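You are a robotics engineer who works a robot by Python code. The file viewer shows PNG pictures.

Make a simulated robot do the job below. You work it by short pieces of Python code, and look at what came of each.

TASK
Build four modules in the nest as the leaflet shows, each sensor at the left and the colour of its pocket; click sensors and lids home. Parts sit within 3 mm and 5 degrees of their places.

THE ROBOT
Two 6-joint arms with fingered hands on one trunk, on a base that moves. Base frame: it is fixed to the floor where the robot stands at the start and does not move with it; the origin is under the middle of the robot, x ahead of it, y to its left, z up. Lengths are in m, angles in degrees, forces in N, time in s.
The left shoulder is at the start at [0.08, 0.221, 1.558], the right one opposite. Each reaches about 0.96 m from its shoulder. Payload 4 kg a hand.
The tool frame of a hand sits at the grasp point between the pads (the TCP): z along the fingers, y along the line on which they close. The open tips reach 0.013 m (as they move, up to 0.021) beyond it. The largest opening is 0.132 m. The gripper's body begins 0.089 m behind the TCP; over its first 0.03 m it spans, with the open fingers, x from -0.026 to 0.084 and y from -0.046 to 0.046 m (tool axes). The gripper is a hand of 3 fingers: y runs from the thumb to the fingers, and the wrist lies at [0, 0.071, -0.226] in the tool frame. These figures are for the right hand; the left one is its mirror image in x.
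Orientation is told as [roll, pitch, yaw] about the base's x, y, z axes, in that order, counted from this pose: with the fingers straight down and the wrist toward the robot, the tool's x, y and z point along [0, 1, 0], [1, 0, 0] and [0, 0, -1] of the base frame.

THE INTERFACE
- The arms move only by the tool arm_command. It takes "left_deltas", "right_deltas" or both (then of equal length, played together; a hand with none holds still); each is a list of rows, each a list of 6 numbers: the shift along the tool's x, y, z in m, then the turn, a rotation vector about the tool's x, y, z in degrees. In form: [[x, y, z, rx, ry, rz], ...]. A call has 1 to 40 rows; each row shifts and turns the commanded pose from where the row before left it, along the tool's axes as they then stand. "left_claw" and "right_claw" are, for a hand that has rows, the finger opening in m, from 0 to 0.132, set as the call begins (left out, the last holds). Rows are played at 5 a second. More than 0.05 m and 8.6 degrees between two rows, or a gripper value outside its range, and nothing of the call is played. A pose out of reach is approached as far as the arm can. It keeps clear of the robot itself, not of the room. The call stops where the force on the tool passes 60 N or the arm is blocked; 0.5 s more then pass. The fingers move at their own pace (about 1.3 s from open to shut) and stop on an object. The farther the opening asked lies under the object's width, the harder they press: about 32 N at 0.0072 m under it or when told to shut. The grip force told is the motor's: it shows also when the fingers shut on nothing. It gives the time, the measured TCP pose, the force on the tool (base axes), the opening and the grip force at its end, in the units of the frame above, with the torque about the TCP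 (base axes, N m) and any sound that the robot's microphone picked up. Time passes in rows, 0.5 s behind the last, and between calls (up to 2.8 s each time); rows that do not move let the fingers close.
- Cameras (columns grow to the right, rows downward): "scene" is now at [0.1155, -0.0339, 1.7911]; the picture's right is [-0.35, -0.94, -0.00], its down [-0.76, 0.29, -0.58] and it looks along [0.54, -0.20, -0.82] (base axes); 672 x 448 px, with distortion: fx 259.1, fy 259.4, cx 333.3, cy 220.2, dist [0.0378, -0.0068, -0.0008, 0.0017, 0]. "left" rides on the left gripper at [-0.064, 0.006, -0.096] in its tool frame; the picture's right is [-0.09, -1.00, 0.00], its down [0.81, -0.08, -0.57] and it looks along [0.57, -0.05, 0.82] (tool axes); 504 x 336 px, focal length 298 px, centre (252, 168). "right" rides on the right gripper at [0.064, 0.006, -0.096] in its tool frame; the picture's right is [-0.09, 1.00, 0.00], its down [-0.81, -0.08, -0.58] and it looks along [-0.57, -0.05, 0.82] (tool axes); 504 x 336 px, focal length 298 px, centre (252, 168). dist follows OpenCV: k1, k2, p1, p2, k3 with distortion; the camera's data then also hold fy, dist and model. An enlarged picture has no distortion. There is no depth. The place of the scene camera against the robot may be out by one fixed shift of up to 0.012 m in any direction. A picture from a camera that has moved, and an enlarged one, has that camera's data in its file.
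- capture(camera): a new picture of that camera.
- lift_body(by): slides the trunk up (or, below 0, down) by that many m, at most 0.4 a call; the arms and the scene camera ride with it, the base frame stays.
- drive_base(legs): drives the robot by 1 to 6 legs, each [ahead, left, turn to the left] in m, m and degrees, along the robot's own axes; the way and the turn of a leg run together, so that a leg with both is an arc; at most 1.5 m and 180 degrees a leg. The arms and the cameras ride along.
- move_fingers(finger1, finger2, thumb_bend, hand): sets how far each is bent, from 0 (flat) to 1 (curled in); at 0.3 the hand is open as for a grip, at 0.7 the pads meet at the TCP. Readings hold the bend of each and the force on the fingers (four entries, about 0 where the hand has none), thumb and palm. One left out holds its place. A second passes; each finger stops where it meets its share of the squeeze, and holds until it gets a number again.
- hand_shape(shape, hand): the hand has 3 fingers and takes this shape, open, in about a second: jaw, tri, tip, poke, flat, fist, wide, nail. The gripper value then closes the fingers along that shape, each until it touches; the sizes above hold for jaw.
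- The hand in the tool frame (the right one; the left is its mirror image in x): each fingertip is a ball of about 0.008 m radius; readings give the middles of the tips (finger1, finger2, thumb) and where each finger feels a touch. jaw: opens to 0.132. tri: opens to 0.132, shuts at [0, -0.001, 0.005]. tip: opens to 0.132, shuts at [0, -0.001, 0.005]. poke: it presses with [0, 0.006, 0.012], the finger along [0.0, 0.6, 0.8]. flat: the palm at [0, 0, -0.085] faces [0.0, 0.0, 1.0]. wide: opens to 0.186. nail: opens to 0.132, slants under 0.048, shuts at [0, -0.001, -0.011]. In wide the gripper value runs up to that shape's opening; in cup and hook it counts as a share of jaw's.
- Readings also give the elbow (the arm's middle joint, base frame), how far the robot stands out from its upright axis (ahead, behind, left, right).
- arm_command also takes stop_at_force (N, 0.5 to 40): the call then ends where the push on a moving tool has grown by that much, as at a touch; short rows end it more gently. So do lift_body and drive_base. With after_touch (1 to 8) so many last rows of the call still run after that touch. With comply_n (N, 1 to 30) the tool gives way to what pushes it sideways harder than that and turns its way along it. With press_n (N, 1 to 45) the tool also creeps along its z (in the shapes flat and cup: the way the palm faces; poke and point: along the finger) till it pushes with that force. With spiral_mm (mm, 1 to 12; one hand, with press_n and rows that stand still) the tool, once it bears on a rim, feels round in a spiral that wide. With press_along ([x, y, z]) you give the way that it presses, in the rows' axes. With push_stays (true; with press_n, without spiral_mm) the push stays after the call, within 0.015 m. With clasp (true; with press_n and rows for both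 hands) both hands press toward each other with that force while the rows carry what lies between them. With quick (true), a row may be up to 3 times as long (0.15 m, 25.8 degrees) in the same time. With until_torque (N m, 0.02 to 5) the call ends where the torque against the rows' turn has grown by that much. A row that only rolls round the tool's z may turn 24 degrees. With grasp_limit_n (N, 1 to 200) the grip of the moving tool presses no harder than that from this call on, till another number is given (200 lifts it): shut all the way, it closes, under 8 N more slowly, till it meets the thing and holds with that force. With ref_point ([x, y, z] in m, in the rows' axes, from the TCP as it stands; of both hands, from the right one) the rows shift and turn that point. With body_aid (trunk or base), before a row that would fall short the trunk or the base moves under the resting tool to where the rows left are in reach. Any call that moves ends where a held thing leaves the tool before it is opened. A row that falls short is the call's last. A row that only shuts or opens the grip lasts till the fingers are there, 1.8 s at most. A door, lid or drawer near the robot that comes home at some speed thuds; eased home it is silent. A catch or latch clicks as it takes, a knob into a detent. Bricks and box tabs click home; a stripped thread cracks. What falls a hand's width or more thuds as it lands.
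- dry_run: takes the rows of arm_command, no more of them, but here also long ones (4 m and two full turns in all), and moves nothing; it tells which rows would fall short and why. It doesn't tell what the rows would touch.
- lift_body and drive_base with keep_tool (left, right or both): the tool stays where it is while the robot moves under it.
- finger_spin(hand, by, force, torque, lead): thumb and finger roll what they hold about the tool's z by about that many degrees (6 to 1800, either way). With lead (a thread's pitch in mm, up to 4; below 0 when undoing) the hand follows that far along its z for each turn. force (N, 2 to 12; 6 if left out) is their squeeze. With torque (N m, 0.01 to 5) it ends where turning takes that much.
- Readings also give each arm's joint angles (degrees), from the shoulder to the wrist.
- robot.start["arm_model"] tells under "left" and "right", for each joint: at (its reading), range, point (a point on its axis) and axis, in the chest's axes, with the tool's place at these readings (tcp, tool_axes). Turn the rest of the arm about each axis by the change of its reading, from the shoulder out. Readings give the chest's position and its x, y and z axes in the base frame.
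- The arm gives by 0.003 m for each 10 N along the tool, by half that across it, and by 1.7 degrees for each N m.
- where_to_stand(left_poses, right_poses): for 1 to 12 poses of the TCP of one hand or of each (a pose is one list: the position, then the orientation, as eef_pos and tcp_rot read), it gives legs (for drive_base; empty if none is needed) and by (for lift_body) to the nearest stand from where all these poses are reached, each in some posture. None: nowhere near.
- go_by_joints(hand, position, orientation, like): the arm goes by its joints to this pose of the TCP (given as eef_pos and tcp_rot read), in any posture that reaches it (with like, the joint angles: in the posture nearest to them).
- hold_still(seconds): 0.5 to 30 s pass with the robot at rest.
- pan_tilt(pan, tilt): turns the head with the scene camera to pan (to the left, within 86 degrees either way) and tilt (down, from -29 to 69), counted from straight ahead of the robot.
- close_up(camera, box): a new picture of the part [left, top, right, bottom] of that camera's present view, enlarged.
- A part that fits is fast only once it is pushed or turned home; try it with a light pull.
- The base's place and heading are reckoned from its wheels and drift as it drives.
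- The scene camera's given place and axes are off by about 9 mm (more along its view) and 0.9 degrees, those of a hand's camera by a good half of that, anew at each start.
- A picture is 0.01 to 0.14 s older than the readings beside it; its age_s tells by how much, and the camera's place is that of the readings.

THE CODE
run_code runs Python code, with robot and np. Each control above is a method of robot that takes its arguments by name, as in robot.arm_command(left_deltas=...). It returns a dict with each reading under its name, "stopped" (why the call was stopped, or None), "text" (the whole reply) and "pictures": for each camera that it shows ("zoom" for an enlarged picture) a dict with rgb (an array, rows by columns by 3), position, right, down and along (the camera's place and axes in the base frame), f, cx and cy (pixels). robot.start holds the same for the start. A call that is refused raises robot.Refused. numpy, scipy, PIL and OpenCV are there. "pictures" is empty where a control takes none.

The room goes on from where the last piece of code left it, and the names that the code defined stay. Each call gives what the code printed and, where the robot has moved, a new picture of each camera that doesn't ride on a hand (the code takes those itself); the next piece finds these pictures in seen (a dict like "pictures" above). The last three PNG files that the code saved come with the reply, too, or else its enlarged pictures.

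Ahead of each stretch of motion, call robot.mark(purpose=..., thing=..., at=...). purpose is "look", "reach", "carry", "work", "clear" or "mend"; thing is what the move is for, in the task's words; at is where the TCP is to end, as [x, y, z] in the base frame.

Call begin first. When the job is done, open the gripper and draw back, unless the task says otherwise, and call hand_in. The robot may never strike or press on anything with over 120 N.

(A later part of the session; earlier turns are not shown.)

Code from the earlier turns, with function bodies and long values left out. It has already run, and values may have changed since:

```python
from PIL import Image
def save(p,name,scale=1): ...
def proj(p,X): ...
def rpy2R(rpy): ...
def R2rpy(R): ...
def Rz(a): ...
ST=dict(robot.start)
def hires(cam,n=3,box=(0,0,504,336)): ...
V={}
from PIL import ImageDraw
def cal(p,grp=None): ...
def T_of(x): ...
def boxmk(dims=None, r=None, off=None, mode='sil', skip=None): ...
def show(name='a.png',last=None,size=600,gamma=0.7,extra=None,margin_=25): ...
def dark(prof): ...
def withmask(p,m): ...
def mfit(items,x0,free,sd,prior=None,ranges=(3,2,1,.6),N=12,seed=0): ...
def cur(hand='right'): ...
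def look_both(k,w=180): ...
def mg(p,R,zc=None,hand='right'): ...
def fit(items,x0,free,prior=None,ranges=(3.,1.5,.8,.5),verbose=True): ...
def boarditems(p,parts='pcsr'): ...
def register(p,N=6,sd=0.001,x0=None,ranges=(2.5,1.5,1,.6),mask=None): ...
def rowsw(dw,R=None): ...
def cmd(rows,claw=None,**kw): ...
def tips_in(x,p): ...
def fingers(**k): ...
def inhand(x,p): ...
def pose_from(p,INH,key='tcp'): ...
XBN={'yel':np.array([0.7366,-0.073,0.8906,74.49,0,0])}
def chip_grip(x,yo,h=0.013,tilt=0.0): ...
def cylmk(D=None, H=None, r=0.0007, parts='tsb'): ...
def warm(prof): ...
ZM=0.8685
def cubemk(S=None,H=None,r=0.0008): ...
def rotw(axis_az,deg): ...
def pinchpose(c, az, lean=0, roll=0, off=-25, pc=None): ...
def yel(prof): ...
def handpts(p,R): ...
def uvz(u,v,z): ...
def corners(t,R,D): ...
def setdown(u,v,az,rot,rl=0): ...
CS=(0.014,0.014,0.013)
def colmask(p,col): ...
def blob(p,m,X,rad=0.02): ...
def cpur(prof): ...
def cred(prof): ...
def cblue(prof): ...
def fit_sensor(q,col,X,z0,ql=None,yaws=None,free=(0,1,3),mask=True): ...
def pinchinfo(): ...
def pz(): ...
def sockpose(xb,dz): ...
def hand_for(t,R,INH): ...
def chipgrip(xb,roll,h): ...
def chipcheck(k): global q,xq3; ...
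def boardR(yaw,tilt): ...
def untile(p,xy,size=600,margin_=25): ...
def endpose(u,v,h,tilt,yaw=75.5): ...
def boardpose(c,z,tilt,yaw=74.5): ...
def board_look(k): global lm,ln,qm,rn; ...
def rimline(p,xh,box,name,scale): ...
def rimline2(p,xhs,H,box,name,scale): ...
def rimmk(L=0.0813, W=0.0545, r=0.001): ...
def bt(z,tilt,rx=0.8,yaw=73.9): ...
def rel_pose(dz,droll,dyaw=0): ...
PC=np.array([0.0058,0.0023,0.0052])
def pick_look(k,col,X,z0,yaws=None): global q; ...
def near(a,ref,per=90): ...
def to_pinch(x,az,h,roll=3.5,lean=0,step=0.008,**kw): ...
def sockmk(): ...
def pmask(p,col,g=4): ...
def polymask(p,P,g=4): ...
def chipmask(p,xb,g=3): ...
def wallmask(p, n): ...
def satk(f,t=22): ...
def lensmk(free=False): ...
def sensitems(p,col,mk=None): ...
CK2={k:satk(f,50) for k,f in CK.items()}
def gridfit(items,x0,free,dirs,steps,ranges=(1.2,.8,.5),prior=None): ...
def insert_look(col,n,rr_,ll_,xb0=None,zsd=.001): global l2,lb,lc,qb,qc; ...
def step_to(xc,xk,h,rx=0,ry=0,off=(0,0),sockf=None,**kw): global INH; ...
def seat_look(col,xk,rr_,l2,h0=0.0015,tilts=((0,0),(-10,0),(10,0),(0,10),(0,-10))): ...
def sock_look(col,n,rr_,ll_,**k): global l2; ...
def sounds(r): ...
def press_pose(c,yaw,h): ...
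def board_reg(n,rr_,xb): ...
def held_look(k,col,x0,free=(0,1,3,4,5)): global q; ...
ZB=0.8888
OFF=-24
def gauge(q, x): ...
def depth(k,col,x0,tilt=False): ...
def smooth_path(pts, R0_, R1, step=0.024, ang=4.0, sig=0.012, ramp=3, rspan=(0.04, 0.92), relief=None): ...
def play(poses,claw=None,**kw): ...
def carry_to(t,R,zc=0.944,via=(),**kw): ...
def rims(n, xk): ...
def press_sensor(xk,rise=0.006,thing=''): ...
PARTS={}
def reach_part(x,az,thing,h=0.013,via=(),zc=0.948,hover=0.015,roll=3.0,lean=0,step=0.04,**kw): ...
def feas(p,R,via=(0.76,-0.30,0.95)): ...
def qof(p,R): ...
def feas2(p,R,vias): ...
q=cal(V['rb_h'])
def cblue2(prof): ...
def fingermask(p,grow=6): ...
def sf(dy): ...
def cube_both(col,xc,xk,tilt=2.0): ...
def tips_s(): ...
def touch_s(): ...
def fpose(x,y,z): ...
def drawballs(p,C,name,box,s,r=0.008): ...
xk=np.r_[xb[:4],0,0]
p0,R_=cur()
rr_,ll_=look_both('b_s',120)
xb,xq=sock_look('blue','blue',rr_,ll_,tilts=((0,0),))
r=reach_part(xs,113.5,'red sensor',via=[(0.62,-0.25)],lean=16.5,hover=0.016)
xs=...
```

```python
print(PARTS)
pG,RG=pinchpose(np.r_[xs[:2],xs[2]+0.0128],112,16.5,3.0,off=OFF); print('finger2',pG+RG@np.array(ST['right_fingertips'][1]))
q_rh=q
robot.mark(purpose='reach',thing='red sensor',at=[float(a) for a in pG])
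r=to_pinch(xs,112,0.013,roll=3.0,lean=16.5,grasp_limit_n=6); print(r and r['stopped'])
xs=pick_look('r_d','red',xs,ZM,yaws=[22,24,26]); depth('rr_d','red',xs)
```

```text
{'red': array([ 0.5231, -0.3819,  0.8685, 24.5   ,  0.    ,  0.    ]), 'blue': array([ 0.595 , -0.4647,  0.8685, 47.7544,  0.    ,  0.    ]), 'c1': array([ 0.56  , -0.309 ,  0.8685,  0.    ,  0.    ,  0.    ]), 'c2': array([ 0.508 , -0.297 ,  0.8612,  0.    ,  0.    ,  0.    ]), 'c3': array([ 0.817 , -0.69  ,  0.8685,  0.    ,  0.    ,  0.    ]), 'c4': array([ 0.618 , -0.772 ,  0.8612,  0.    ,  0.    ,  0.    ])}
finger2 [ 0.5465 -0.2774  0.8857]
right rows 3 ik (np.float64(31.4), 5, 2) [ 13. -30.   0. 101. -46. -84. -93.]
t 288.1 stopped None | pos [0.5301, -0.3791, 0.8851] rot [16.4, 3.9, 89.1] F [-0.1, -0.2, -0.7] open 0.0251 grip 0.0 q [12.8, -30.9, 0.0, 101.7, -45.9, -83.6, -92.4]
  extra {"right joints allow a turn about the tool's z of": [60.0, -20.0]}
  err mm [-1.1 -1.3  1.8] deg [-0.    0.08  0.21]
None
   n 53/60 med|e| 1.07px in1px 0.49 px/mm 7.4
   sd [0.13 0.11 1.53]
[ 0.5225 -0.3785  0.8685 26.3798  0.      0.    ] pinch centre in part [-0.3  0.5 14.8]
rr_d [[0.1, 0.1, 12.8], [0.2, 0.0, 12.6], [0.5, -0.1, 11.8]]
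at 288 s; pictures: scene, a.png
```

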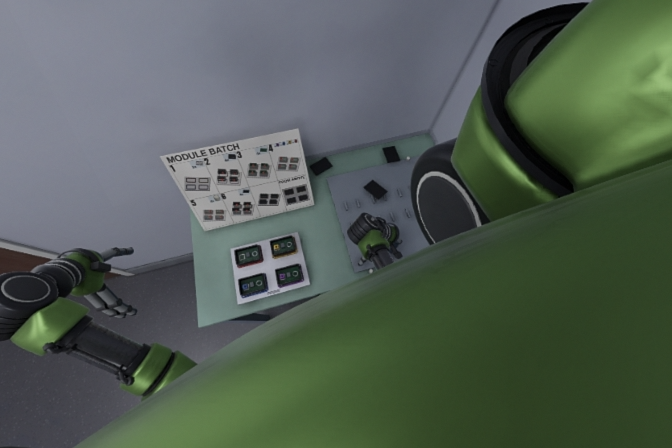

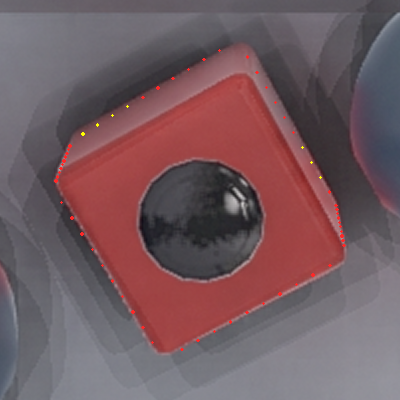

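```python
r=fingers(finger1=0.715,thumb_bend=0.69); pinchinfo()
V['rr_held']=hires('right',3); q=cal(V['rr_held']); qm=withmask(q,fingermask(q,2))
p_,R_=q['tcp']; x0=xs.copy(); x0[2]=(p_+R_@PC)[2]-0.0128; x0[3]+=2
x=mfit([(qm,boxmk(CS,0.0008),CK2['red']),(qm,lensmk(),dark)],x0,[0,1,3,4,5],{0:.001,1:.001,3:3},prior={4:(0,3),5:(0,3)},N=8,ranges=(2,1.2,.7,.4)); print(x); print(tips_in(x,q)[[0,2]]); show('a.png',size=500); depth('rr_held','red',x)
```

```text
t 289.4 stopped None | pos [0.5298, -0.3791, 0.8851] rot [16.4, 3.9, 89.1] F [-0.4, 0.3, 0.9] open 0.0126 grip 3.1 q [12.8, -30.9, 0.0, 101.7, -45.9, -83.6, -92.4]
  extra {'left_mean force': [-0.06, 0.1, 0.07], 'right_mean force': [0.19, 0.18, 0.05], 'right_touch': [[0.0088, 0.0088, 0.0062], None, [0.0024, -0.0054, 0.0047]]}
  tips [[0.0117, 0.0143, 0.0066], [-0.0118, 0.1016, -0.0116], [0.0001, -0.0108, 0.0034]] bend [0.66, 0.03, 0.69] ff [2.9, 0.0, 0.0, 0.0, 2.9, 0.0]
D 27.8 ff 2.9,2.9 contacts below the tips 0.3 0.6
  best 52
   n 38/60 med|e| 0.92px in1px 0.55 px/mm 7.5
   n 28/28 med|e| 0.28px in1px 1.00 px/mm 7.9
   sd [0.19 0.21 1.43 1.23 0.79]
[ 0.5221 -0.3786  0.8705 26.6322 -1.2313  1.2817]
[[ -0.1  13.8  12.6]
 [ -1.  -14.   13.5]]
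rr_held [[-0.6, 0.6, 13.6], [-0.0, 0.3, 11.8], [-0.4, 0.5, 13.3]]
at 289 s; pictures: scene, a.png
```

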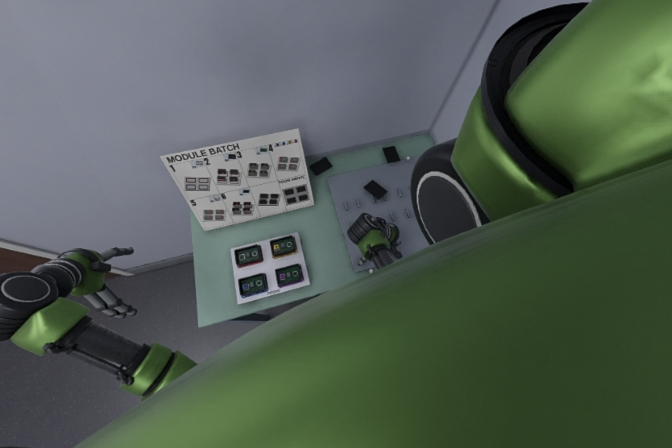

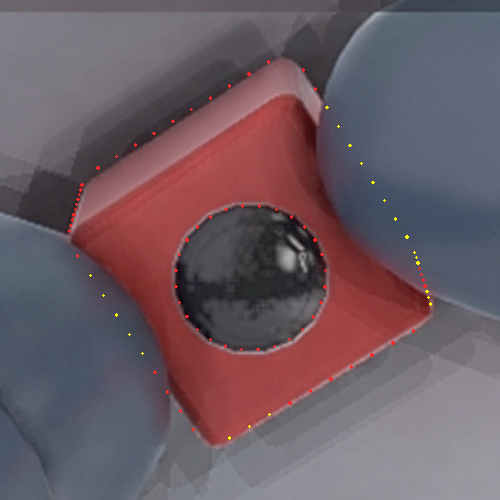

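```python
xh=np.r_[x[:4],0,0]; INH=inhand(xh,q)
ts,Rs=sockpose(XBN['red'],0.0145); pt,Rt=hand_for(ts,Rs,INH); print(pt,R2rpy(Rt),mg(pt,Rt))
pl=np.array(ST['left_eef_pos']); Rl=rpy2R(ST['left_tcp_rot']); print(pl,ST['left_tcp_rot'],ST['left_fingertips'])
LT=pl+np.array(ST['left_fingertips'])@Rl.T; lcam=pl+Rl@np.array([-0.064,0.006,-0.096]); print('left tips',LT.round(3),'cam',lcam.round(3))
def segd(P,a,b):
    t=np.clip((P-a)@(b-a)/((b-a)@(b-a)),0,1); return np.linalg.norm(P-a-t*(b-a))
w=pt+Rt@np.array([0,.071,-.226]); palm=pt+Rt@np.array([0,0,-.1]); print('wrist',w.round(3),'palm',palm.round(3))
print([round(segd(P,palm,w),3) for P in list(LT)+[lcam,pl+Rl@np.array([0,0,-.1])]])
print(feas2(pt,Rt,[(0.62,-0.25)]))
print('cam to socket line vs palm/wrist',[round(segd(P,lcam,ts),3) for P in (palm,w,(palm+w)/2,pt+Rt@np.array([0,0,-.06]))])
```

```text
[0.7815 0.0742 0.9196] [ 16.4073   3.8654 137.2383] 24(j3,el26)
[0.7618 0.278  1.1467] [0.1, -0.1, 164.0] [[-0.0117, 0.0735, 0.0049], [0.0122, 0.0742, 0.0049], [-0.0002, -0.0753, 0.0032]]
left tips [[0.694 0.31  1.142]
 [0.687 0.287 1.142]
 [0.834 0.257 1.143]] cam [0.774 0.341 1.243]
wrist [0.762 0.179 1.131] palm [0.796 0.099 1.015]
[np.float64(0.147), np.float64(0.132), np.float64(0.107), np.float64(0.197), np.float64(0.152)]
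ok
cam to socket line vs palm/wrist [np.float64(0.051), np.float64(0.059), np.float64(0.052), np.float64(0.034)]
at 289 s; pictures: scene
```

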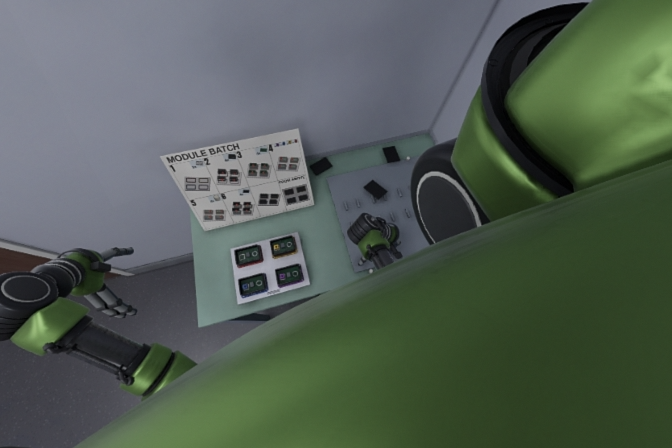

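```python
robot.mark(purpose='carry',thing='red sensor',at=[float(a) for a in pt])
r=carry_to(ts,Rs,via=[(0.62,-0.25)]); print(r and r['stopped']); pinchinfo()
if r:
    rr_,ll_=look_both('r_i1',120); save(ll_,'b.png'); save(rr_,'c.png',0.7)
```

```text
target [0.7815 0.0742 0.9196] [ 16.4   3.9 137.2] 24(j3,el26)
rows 27 ik ((np.float64(3.4), 5, 12), array([-50.,  38.,   0.,  26., -41., -88., -78.]))
t 296.3 stopped None | pos [0.7829, 0.0727, 0.9142] rot [16.4, 4.3, 136.7] F [0.3, 0.1, 0.3] open 0.012 grip 3.5 q [-50.5, 38.7, 0.0, 24.3, -41.3, -88.0, -76.3]
  extra {'right_touch': [[0.0086, 0.0098, 0.0068], None, [0.0032, -0.0034, 0.0056]], "right joints allow a turn about the tool's z of": [0.0, -80.0]}
  tips [[0.0123, 0.0153, 0.0069], [-0.0118, 0.1016, -0.0116], [-0.0003, -0.009, 0.0038]] ff [3.5, 0.1, 0.1, 0.0, 3.5, 0.0]
None
D 27.5 ff 3.5,3.5 contacts below the tips 0.6 1.0
at 296 s; pictures: scene, b.png, c.png
```

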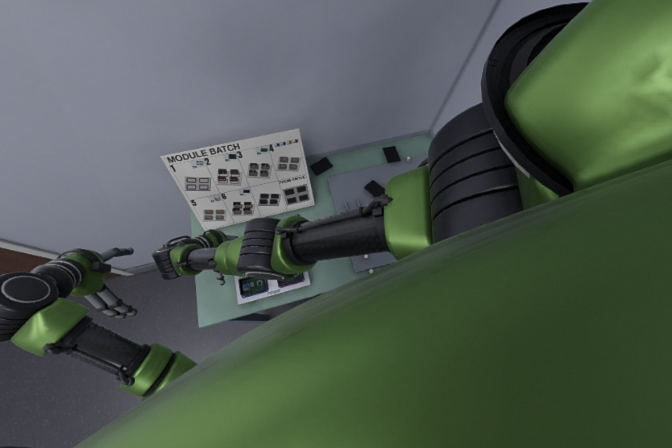

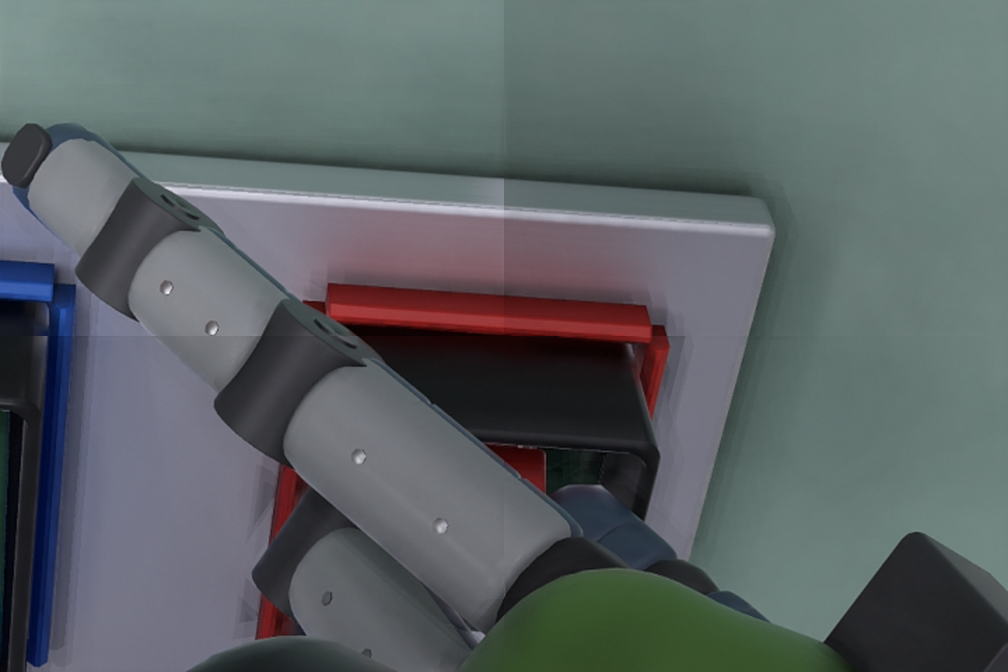

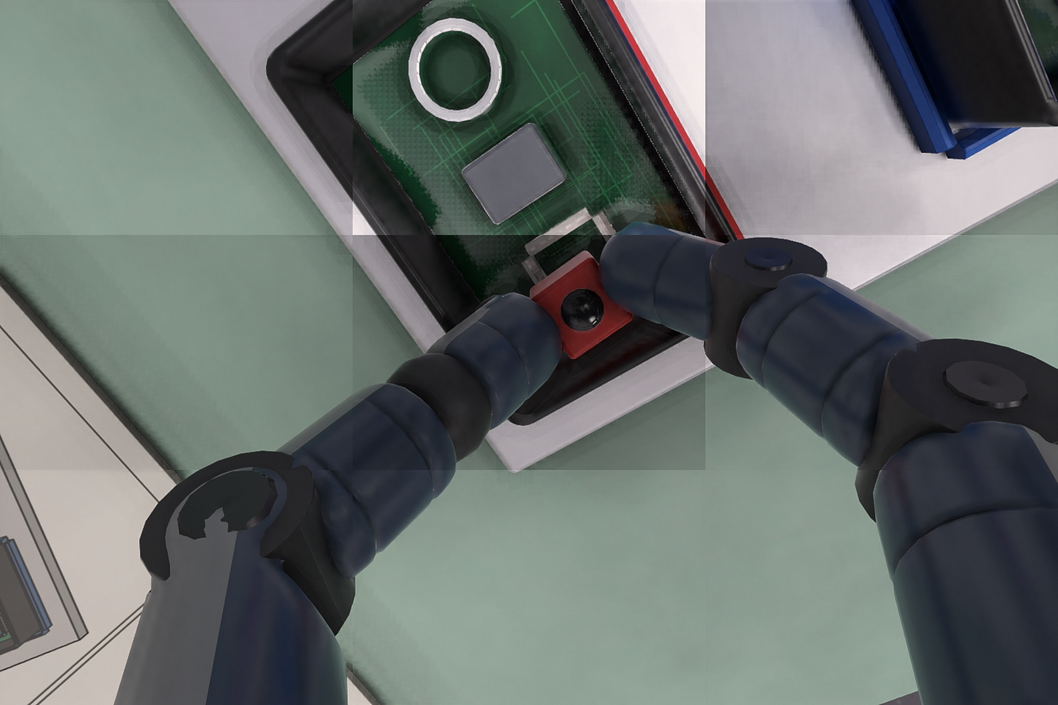

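```python
def right_look(col,n,rr_,zsd=0.003,dep=None):
    qb=withmask(rr_,pmask(rr_,col)); xb0=np.r_[XBN[n][:2],ZB,XBN[n][3],0,0]
    xb=mfit(boarditems(qb,'scr'),xb0,[0,1,2,3],{0:.0015,1:.0015,2:.002,3:1},prior={2:(ZB,zsd)},N=10,ranges=(2.5,1.2,.8,.5))
    xb2=fit(boarditems(qb,'sr'),xb,[0,1,2,3],prior={2:(ZB,zsd)},ranges=(.8,.5)); L0=fit.last
    xk=fit(boarditems(qb,'s'),xb2,[0,1,3],prior={3:(xb2[3],0.7)},ranges=(1,.6,.4),verbose=False); print('board',xb,xb2,'socket alone',np.round((xk[:3]-xb2[:3])@Rz(xb[3])*1000,2))
    qc=withmask(rr_,fingermask(rr_,2)); x0=pose_from(rr_,INH); pr={4:(x0[4],3),5:(x0[5],3)}; its=[(qc,boxmk(CS,0.0008),CK2[col]),(qc,lensmk(),dark)]
    x1=mfit(its,x0,[0,1,3,4,5],{0:.0007,1:.0007,3:2},prior=pr,N=5,ranges=(1.5,1,.6,.4)); L1=fit.last
    x2=fit(its,x1,[0,1,2,3,4,5],prior=pr,ranges=(.6,.4),verbose=False)
    ts,Rs=sockpose(xk,0); f=lambda x:(np.round((x[:3]-ts)@Rs*1000,2),np.round(np.r_[x[3]-xk[3],x[4:6]],1))
    print('expected',f(x0),'fit',f(x1),'free depth',f(x2)); show('a.png',last=L0+L1,size=550)
    p_,R_=rr_['tcp']; print('tips',np.round((p_+np.array(ST['right_fingertips'])@R_.T-ts)@Rs*1000,1)[[0,2]].tolist(),'view',np.round((rr_['position']-ts)@Rs*1000)); return xk,x1
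xk,xc=right_look('red','red',rr_)
rn,xa=register(rr_,N=3)
```

```text
best 84
   n 25/56 med|e| 0.50px in1px 0.96 px/mm 6.7
   n 41/42 med|e| 1.68px in1px 0.12 px/mm 7.6
   n 48/48 med|e| 0.21px in1px 1.00 px/mm 7.5
   sd [0.09 0.08 0.45 0.23]
   n 25/56 med|e| 0.20px in1px 0.88 px/mm 6.7
   n 48/48 med|e| 0.21px in1px 1.00 px/mm 7.5
   sd [0.1  0.1  0.46 0.23]
board [ 0.7692  0.0459  0.8883 74.5699  0.      0.    ] [ 0.7692  0.0459  0.8881 74.5778  0.      0.    ] socket alone [0.01 0.01 0.  ]
  best 46
   n 29/60 med|e| 0.51px in1px 0.69 px/mm 7.5
   n 28/28 med|e| 0.56px in1px 1.00 px/mm 7.9
   sd [0.19 0.14 1.21 1.   0.83]
expected (array([ 2.1 , -2.87, 11.42]), array([-0.3, -0.3,  0.1])) fit (array([ 3.03, -2.22, 11.42]), array([ 3.1, -4.6,  1.2])) free depth (array([ 2.61, -1.99, 14.46]), array([ 2.7, -5.6,  0.4]))
tips [[2.2, 12.5, 23.5], [2.4, -15.0, 24.7]] view [-22.  16. 134.]
  best 24
   n 24/120 med|e| 0.16px in1px 1.00 px/mm 8.0
   sd [0.61 1.93 0.71 0.22 0.2  0.19]
  nest seen at [-0.53  0.15 -0.16] [ 0.01 -0.01  0.01]
at 296 s; pictures: a.png
```

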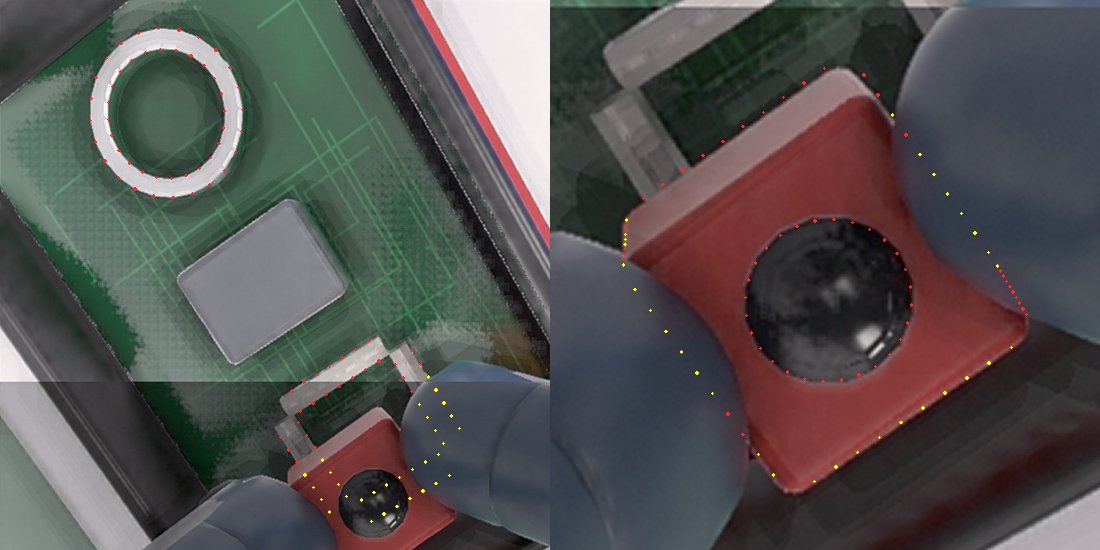

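```python
qa=cal(V['rr_held'])
def big(p,box,s,g=0.6):
    a=((np.asarray(p['rgb'])[box[1]:box[3],box[0]:box[2]]/255.)**g*255).astype(np.uint8); return Image.fromarray(a).resize((int((box[2]-box[0])*s),int((box[3]-box[1])*s)),Image.BICUBIC)
def side(ims,name):
    o=Image.new('RGB',(sum(i.width for i in ims),max(i.height for i in ims))); x=0
    for i in ims: o.paste(i,(x,0)); x+=i.width
    o.save(name)
side([big(qa,(730,340,930,540),3.5),big(rr_,(730,340,930,540),3.5)],'b.png')
ts,Rs=sockpose(xk,0)
for p in (qa,rr_):
    qc=withmask(p,fingermask(p,4)); x0=pose_from(p,INH)
    for key in ('any',):
        its=[(qc,boxmk(CS,0.0008),key),(qc,lensmk(),dark)]
        x1=mfit(its,x0,[0,1,3,4,5],{0:.0007,1:.0007,3:2,4:2},prior={4:(x0[4],5),5:(x0[5],5)},N=8,ranges=(1.2,.8,.5,.35)); print(np.round((x1[:3]-x0[:3])@T_of(x0)[1]*1000,2),np.round(x1[3:]-x0[3:],1))
        if p is qa: La=fit.last
show('a.png',last=La+fit.last,size=600)
```

```text
best 63
   n 40/60 med|e| 0.25px in1px 0.82 px/mm 7.5
   n 28/28 med|e| 0.23px in1px 1.00 px/mm 7.9
   sd [0.16 0.18 1.09 1.06 0.66]
[ 0.28 -0.07  0.  ] [ 0.8 -1.5  0.1]
  best 43
   n 42/60 med|e| 0.24px in1px 0.95 px/mm 7.7
   n 28/28 med|e| 0.39px in1px 1.00 px/mm 7.9
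   sd [0.21 0.12 1.01 1.04 0.71]
[1.2 0.2 0. ] [ 2.6 -6.5  0. ]
at 296 s; pictures: b.png, a.png
```

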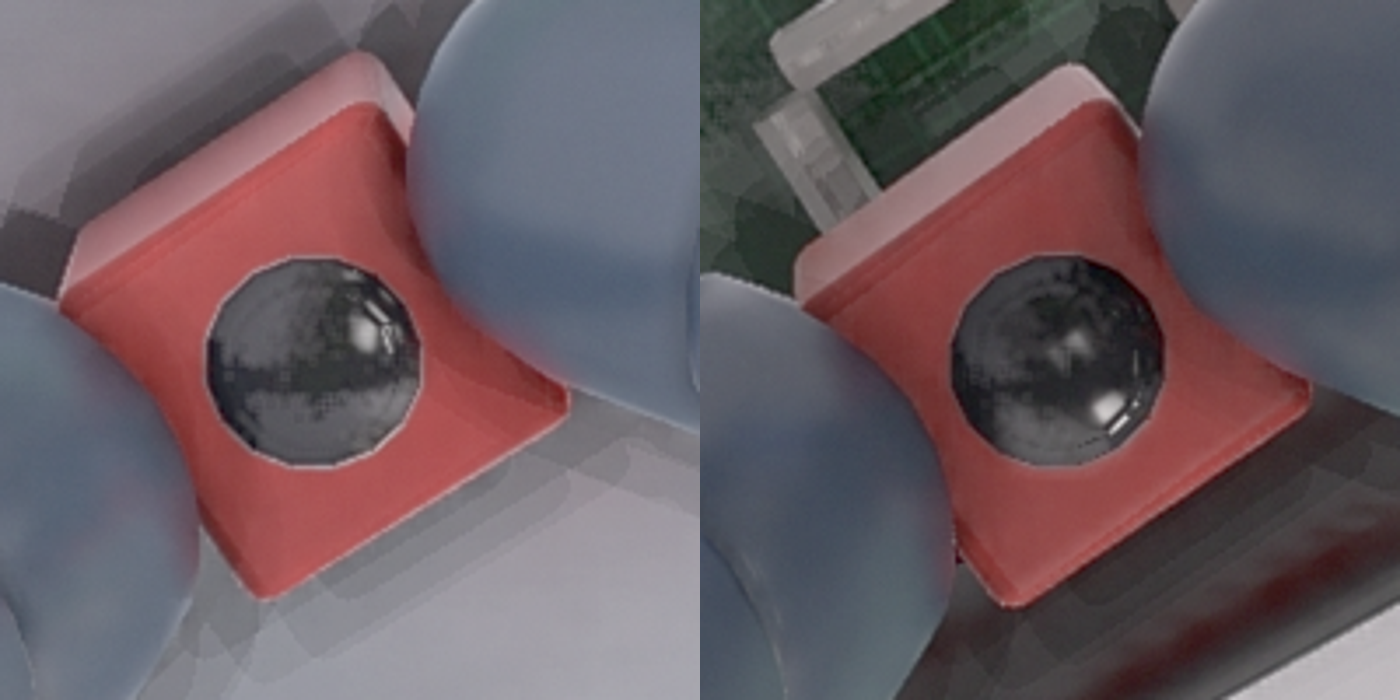

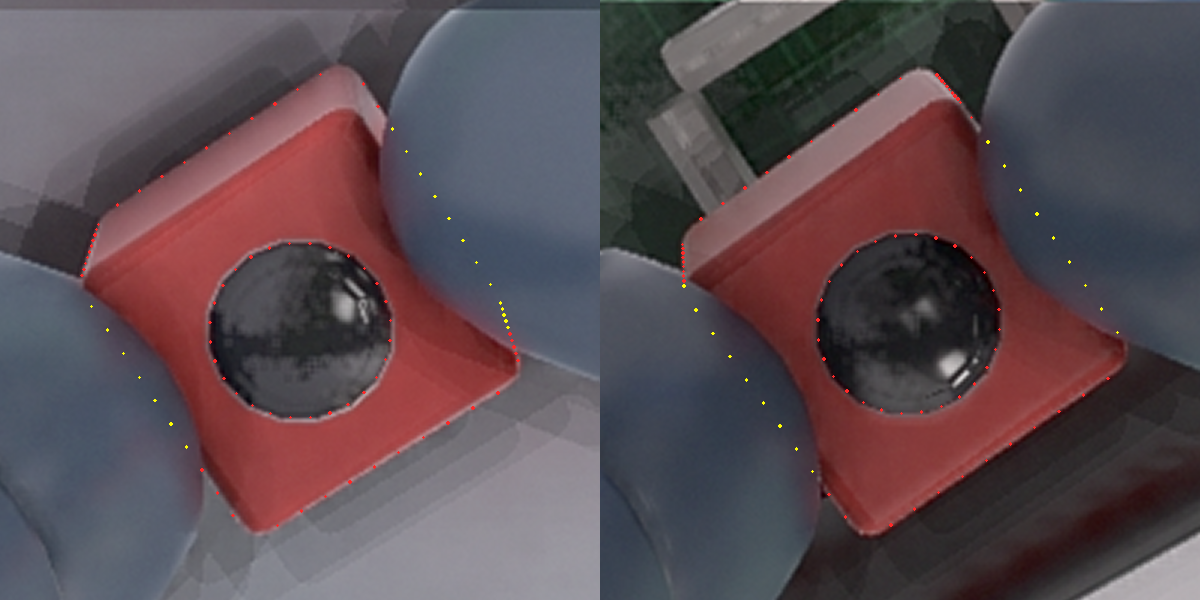

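```python
xc=x1.copy(); print(np.round((xc[:3]-ts)@Rs*1000,2),xc[3:]-xk[3:])
def right_look(col,n,rr_,zsd=0.002,free_depth=True):
    qb=withmask(rr_,pmask(rr_,col)); xb0=np.r_[XBN[n][:2],ZB,XBN[n][3],0,0]
    xb=mfit(boarditems(qb,'scr'),xb0,[0,1,2,3],{0:.0015,1:.0015,2:.002,3:1},prior={2:(ZB,zsd)},N=10,ranges=(2.5,1.2,.8,.5))
    xb2=fit(boarditems(qb,'sr'),xb,[0,1,2,3],prior={2:(ZB,zsd)},ranges=(.8,.5),verbose=False); L0=fit.last
    xk=fit(boarditems(qb,'s'),xb2,[0,1,3],prior={3:(xb2[3],0.7)},ranges=(1,.6,.4),verbose=False); print('board',xb2,'socket alone',np.round((xk[:3]-xb2[:3])@Rz(xb[3])*1000,2))
    qc=withmask(rr_,fingermask(rr_,4)); x0=pose_from(rr_,INH); pr={4:(x0[4],5),5:(x0[5],5)}; its=[(qc,boxmk(CS,0.0008),'any'),(qc,lensmk(),dark)]
    xa=fit([(qc,boxmk(CS,0.0008),CK2[col]),its[1]],x0,[0,1,3,4,5],prior=pr,ranges=(2.5,1.5,1,.6),verbose=False)
    x1=mfit(its,xa,[0,1,3,4,5],{0:.0005,1:.0005,3:2,4:2},prior=pr,N=8,ranges=(1,.7,.5,.35)); L1=fit.last
    x2=fit(its,x1,[0,1,2,3,4,5],prior=pr,ranges=(.5,.35),verbose=False)
    ts,Rs=sockpose(xk,0); f=lambda x:(np.round((x[:3]-ts)@Rs*1000,2),np.round(np.r_[x[3]-xk[3],x[4:6]],1))
    print('expected',f(x0),'\nkey',f(xa),'\nfit',f(x1),'\nfree depth',f(x2)); show('a.png',last=L0+L1,size=550)
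    p_,R_=rr_['tcp']; print('tips',np.round((p_+np.array(ST['right_fingertips'])@R_.T-ts)@Rs*1000,1)[[0,2]].tolist()); return xk,x1
XBN['red'][:2]=xk[:2]
r=step_to(xc,xk,0.0115,rx=-1.5,ry=0.3,off=(0.0004,0.0010),sockf=sf(3.0),grasp_limit_n=2.5); print(r['stopped']); pinchinfo()
V['rr_i2']=hires('right',3); rr_=cal(V['rr_i2']); xk,xc=right_look('red','red',rr_)
```

```text
[ 3.31 -2.68 11.42] [ 2.345  -6.7843  0.1569]
t 297.0 stopped None | pos [0.7823, 0.0715, 0.9158] rot [19.3, -0.4, 137.5] F [-0.5, -0.3, 0.7] open 0.0136 grip 0.8 q [-48.8, 40.9, 0.0, 20.6, -37.8, -85.8, -80.3]
  extra {'right_touch': [[0.0078, 0.0069, 0.0066], None, [0.003, -0.0063, 0.0047]], "right joints allow a turn about the tool's z of": [0.0, -80.0]}
  tips [[0.0116, 0.0138, 0.006], [-0.0118, 0.1016, -0.0116], [0.0004, -0.0127, 0.0053]] ff [1.2, 0.0, 0.0, 0.1, 1.2, 0.0]
None
D 28.8 ff 1.2,1.2 contacts below the tips 0.8 -0.8
  best 69
   n 21/56 med|e| 0.72px in1px 0.62 px/mm 6.6
   n 42/42 med|e| 0.79px in1px 0.52 px/mm 7.4
   n 48/48 med|e| 0.24px in1px 1.00 px/mm 7.3
   sd [0.09 0.08 0.45 0.32]
board [ 0.7704  0.0456  0.8881 74.1118  0.      0.    ] socket alone [-0.    0.03  0.  ]
  best 66
   n 41/60 med|e| 0.20px in1px 0.93 px/mm 7.5
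   n 28/28 med|e| 0.20px in1px 1.00 px/mm 7.9
   sd [0.19 0.11 0.92 0.99 0.67]
expected (array([ 1.13,  1.83, 12.11]), array([ 3.3, -1.3,  0.4])) 
key (array([-0.5 ,  0.03, 12.11]), array([-2.2,  0.4,  2.1])) 
fit (array([-0.34,  0.6 , 12.11]), array([-0.6,  3.1,  1.2])) 
free depth (array([-0.37,  0.61, 12.34]), array([-0.6,  3.1,  1.1]))
tips [[0.1, 14.0, 26.2], [-2.1, -14.5, 22.9]]
at 297 s; pictures: scene, a.png
```

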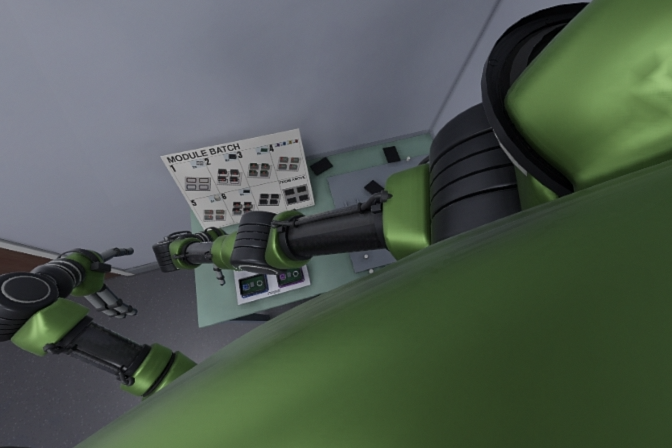

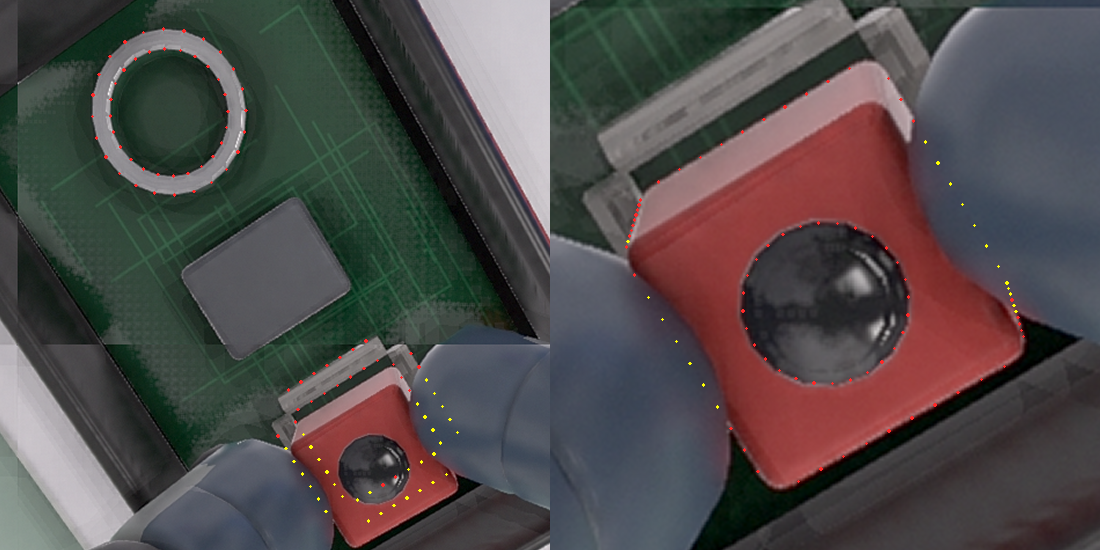

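```python
XBN['red'][:2]=xk[:2]
r=step_to(xc,xk,0.0108,rx=0.3,ry=0.5,off=(0.0,0.0001),sockf=sf(1.2)); print(r['stopped']); pinchinfo()
V['rr_i3']=hires('right',3); rr_=cal(V['rr_i3']); xk,xc=right_look('red','red',rr_)
```

```text
t 297.9 stopped None | pos [0.7794, 0.0711, 0.9151] rot [17.4, 1.8, 139.5] F [0.5, -0.1, 0.2] open 0.0135 grip 1.4 q [-50.0, 36.2, 0.0, 29.2, -40.1, -87.8, -81.4]
  extra {'right_touch': [[0.0081, 0.0078, 0.0057], None, [0.0027, -0.0064, 0.0047]], "right joints allow a turn about the tool's z of": [0.0, -80.0]}
  tips [[0.0116, 0.0138, 0.006], [-0.0118, 0.1016, -0.0116], [0.0001, -0.0121, 0.0031]] ff [1.2, 0.0, 0.1, 0.0, 1.2, 0.1]
None
D 28.5 ff 1.2,1.2 contacts below the tips 0.4 1.0
  best 74
   n 20/56 med|e| 0.46px in1px 0.80 px/mm 6.6
   n 37/42 med|e| 1.87px in1px 0.24 px/mm 7.5
   n 48/48 med|e| 0.23px in1px 1.00 px/mm 7.4
   sd [0.1  0.08 0.45 0.29]
board [ 0.7702  0.0471  0.8881 74.2623  0.      0.    ] socket alone [-0.02 -0.    0.  ]
  best 67
   n 43/60 med|e| 0.12px in1px 0.91 px/mm 7.5
   n 28/28 med|e| 0.30px in1px 1.00 px/mm 7.9
   sd [0.17 0.11 0.92 0.92 0.66]
expected (array([-0.89,  0.7 , 11.08]), array([1.3, 0.3, 0.4])) 
key (array([-1.09,  0.74, 11.08]), array([2.1, 0.5, 1.8])) 
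fit (array([-0.81,  0.61, 11.08]), array([ 1.7, -0.1,  0.5])) 
free depth (array([-0.85,  0.64, 11.35]), array([ 1.7, -0.1,  0.3]))
tips [[-1.1, 14.8, 24.5], [-1.2, -13.7, 24.6]]
at 298 s; pictures: scene, a.png
```

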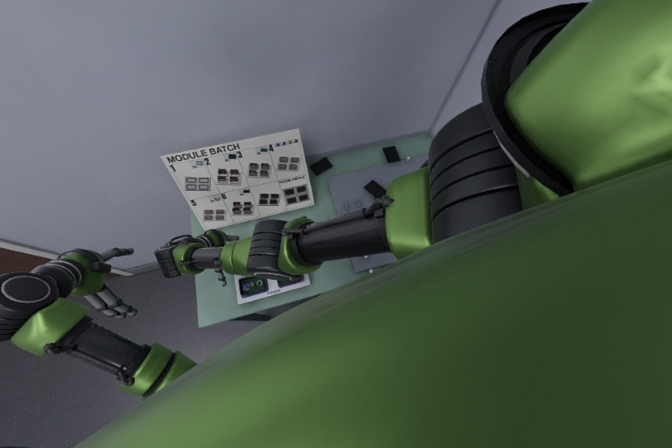

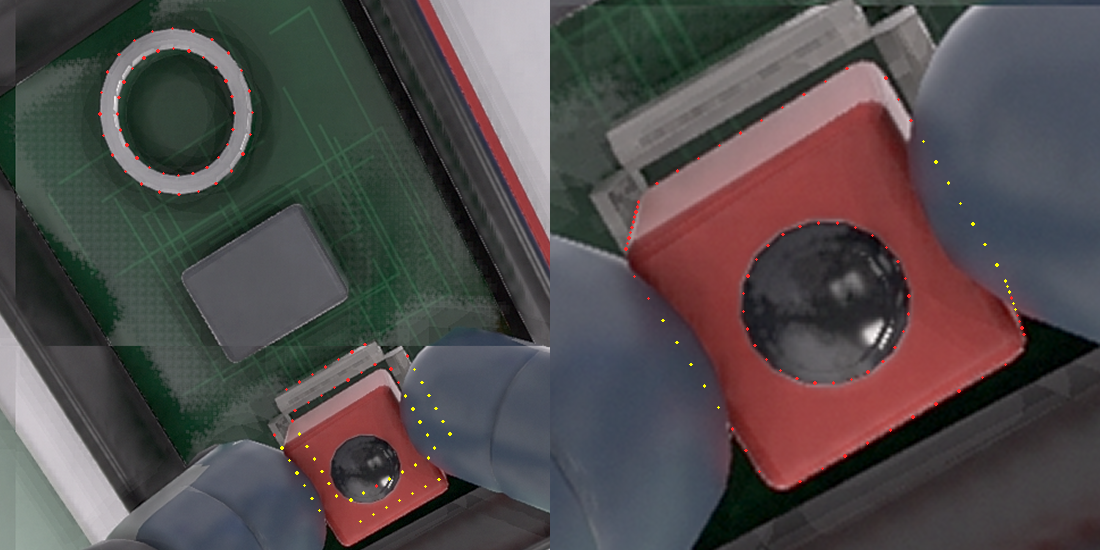

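```python
ts,Rs=sockpose(xk,0)
r=cmd(rowsw([Rs@np.array([0.0008,-0.0006,-0.0004])]))
V['rr_i4']=hires('right',3); rr_=cal(V['rr_i4']); XBN['red'][:2]=xk[:2]; xk,xc=right_look('red','red',rr_)
```

```text
t 298.4 stopped None | pos [0.7815, 0.0713, 0.9135] rot [17.4, 1.8, 139.5] F [-0.8, 0.6, 0.7] open 0.0137 grip 1.6 q [-50.0, 36.9, 0.0, 27.8, -40.2, -87.2, -80.9]
  extra {'right_touch': [[0.0085, 0.0081, 0.0063], None, [-0.0003, -0.0117, 0.0052]], "right joints allow a turn about the tool's z of": [0.0, -80.0]}
  tips [[0.0116, 0.0138, 0.006], [-0.0118, 0.1016, -0.0116], [0.0001, -0.0121, 0.0031]] ff [1.3, 0.0, 0.1, 0.0, 2.1, 0.0]
  best 77
   n 23/56 med|e| 0.60px in1px 0.74 px/mm 6.7
   n 39/42 med|e| 1.58px in1px 0.26 px/mm 7.6
   n 48/48 med|e| 0.23px in1px 1.00 px/mm 7.5
   sd [0.09 0.08 0.45 0.26]
board [ 0.7706  0.0457  0.8889 74.345   0.      0.    ] socket alone [0.   0.01 0.  ]
  best 68
   n 43/60 med|e| 0.14px in1px 0.93 px/mm 7.5
   n 28/28 med|e| 0.30px in1px 1.00 px/mm 7.9
   sd [0.17 0.11 0.94 0.94 0.66]
expected (array([ 0.17,  0.23, 10.08]), array([1.2, 0.3, 0.5])) 
key (array([ 0.02,  0.27, 10.08]), array([2.3, 0.3, 1.7])) 
fit (array([ 0.3 ,  0.14, 10.08]), array([ 1.9, -0.3,  0.5])) 
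free depth (array([ 0.24,  0.19, 10.53]), array([ 1.9, -0.2,  0.3]))
tips [[-0.0, 14.3, 23.5], [-0.1, -14.2, 23.6]]
at 298 s; pictures: scene, a.png
```

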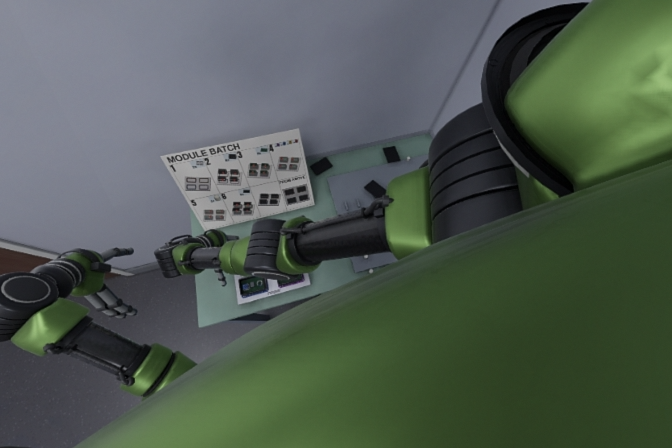

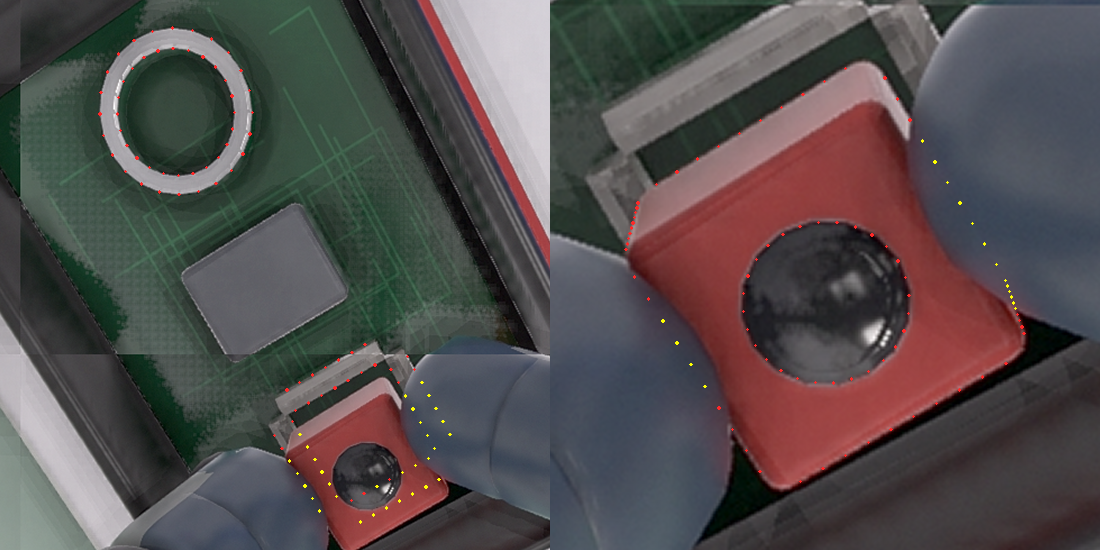

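```python
print(ST['right_bend'])
r=fingers(finger1=0.645,thumb_bend=0.678); print(sounds(r))
V['rr_i5']=hires('right',3); rr_=cal(V['rr_i5']); big(rr_,(600,200,1060,560),2).save('b.png')
```

```text
[0.66, 0.03, 0.68]
t 299.4 stopped None | pos [0.7816, 0.0715, 0.9134] rot [17.4, 1.8, 139.5] F [-1.3, 1.2, 1.0] open 0.0164 grip 0.3 q [-50.0, 37.0, 0.0, 27.7, -40.2, -87.2, -80.9]
  extra {'left_mean force': [0.07, -0.05, 0.11], 'right_mean force': [-0.87, 0.08, 0.43], 'right_touch': [[0.0119, 0.025, 0.0078], None, [-0.0052, -0.0215, 0.005]]}
  tips [[0.0117, 0.0153, 0.0065], [-0.0118, 0.1016, -0.0116], [-0.0002, -0.0134, 0.0039]] bend [0.65, 0.03, 0.67] ff [0.4, 0.0, 0.0, 0.0, 1.3, 0.0]
[]
at 299 s; pictures: scene, b.png
```

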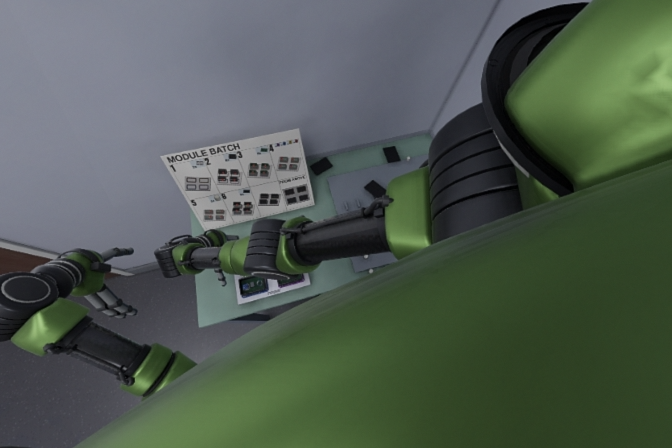

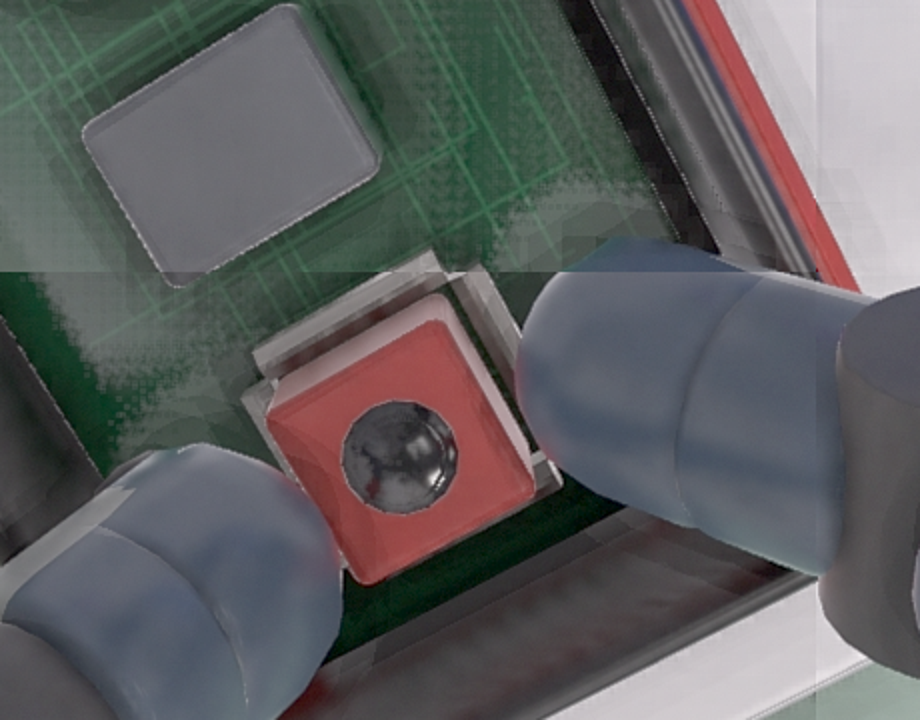

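```python
def right_seat(col,n,rr_):
    qb=withmask(rr_,pmask(rr_,col)); xb0=np.r_[XBN[n][:2],ZB,XBN[n][3],0,0]
    xb=mfit(boarditems(qb,'scr'),xb0,[0,1,2,3],{0:.0015,1:.0015,2:.002,3:1},prior={2:(ZB,.002)},N=10,ranges=(2.5,1.2,.8,.5))
    xb=fit(boarditems(qb,'sr'),xb,[0,1,2,3],prior={2:(ZB,.002)},ranges=(.8,.5),verbose=False); ts,Rs=sockpose(xb,0); print(xb)
    qc=withmask(rr_,fingermask(rr_,4)); x0=np.r_[ts+[0,0,.0012],xb[3],0,0]
    xa=mfit([(qc,boxmk(CS,0.0008),CK2[col]),(qc,lensmk(),dark)],x0,[0,1,2,3,4,5],{0:.001,1:.001,4:5,5:5},prior={3:(xb[3],3),2:(x0[2],.002)},N=8,ranges=(1.5,1,.6,.4))
    x1=fit([(qc,boxmk(CS,0.0008),'any'),(qc,lensmk(),dark)],xa,[0,1,2,3,4,5],prior={3:(xb[3],3),2:(x0[2],.002)},ranges=(.6,.4,.35))
    for x in (xa,x1): print('in socket',np.round((x[:3]-ts)@Rs*1000,2),np.round(np.r_[x[3]-xb[3],x[4:6]],1))
    show('a.png',size=500); return xb,x1
xb,xq=right_seat('red','red',rr_)
```

```text
best 82
   n 24/56 med|e| 0.36px in1px 0.79 px/mm 6.7
   n 33/42 med|e| 1.59px in1px 0.45 px/mm 7.6
   n 48/48 med|e| 0.20px in1px 1.00 px/mm 7.5
   sd [0.08 0.08 0.45 0.22]
[ 0.7711  0.0455  0.8892 74.3449  0.      0.    ]
  best 78
   n 57/60 med|e| 0.38px in1px 0.84 px/mm 7.1
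   n 28/28 med|e| 0.29px in1px 1.00 px/mm 7.4
   sd [0.15 0.17 1.08 0.77 0.81 0.79]
   n 57/60 med|e| 0.29px in1px 0.75 px/mm 7.0
   n 28/28 med|e| 0.37px in1px 1.00 px/mm 7.4
   sd [0.13 0.15 1.04 0.66 0.76 0.7 ]
in socket [ 1.4  -1.24  2.27] [ 0.2 -3.3 -7.5]
in socket [ 1.62 -1.31  1.15] [-0.1 -3.1 -7.7]
at 299 s; pictures: a.png
```

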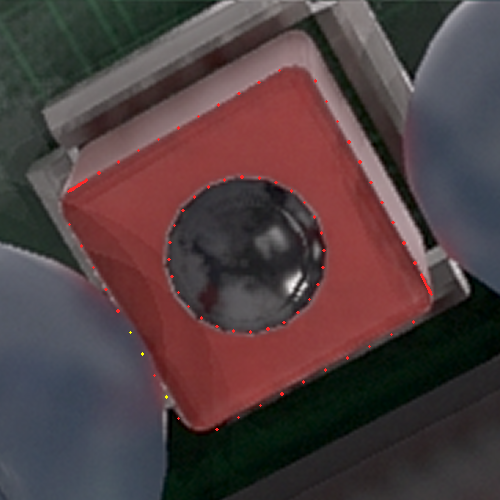

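```python
ts,Rs=sockpose(xb,0)
def wire(p,x,box,s,D=CS,col=(0,255,255)):
    im=big(p,box,s,0.55); d=ImageDraw.Draw(im); C=(proj(p,corners(*T_of(x),D))-box[:2])*s
    for i in range(8):
        for j in range(i+1,8):
            if bin(i^j).count('1')==1: d.line([tuple(C[i]),tuple(C[j])],fill=col)
    return im
def pink(prof): return 60*np.tanh((prof[...,0]-prof[...,1]-3)/(prof.max(-1)+15)*150/14)
qc=withmask(rr_,fingermask(rr_,4))
x1=mfit([(qc,boxmk(CS,0.0008),pink),(qc,lensmk(),dark)],np.r_[ts+[0,0,.0012],xb[3],0,0],[0,1,2,3,4,5],{0:.0005,1:.0005,4:3,5:3},prior={3:(xb[3],3),2:(ts[2]+.0015,.002)},N=8,ranges=(1.2,.8,.5,.4)); print('in socket',np.round((x1[:3]-ts)@Rs*1000,2),np.round(np.r_[x1[3]-xb[3],x1[4:6]],1))
box=np.array([700,310,900,510]); side([wire(rr_,np.r_[ts+[0,0,.0012],xb[3],0,0],box,3.5),wire(rr_,x1,box,3.5),],'b.png'); big(rr_,box,4.5,0.5).save('c.png')
```

```text
best 69
   n 48/60 med|e| 0.62px in1px 0.71 px/mm 7.1
   n 28/28 med|e| 0.35px in1px 1.00 px/mm 7.5
   sd [0.16 0.18 1.04 1.15 0.84 1.  ]
in socket [-1.7   0.04  3.52] [1.  1.8 5.2]
at 299 s; pictures: b.png, c.png
```

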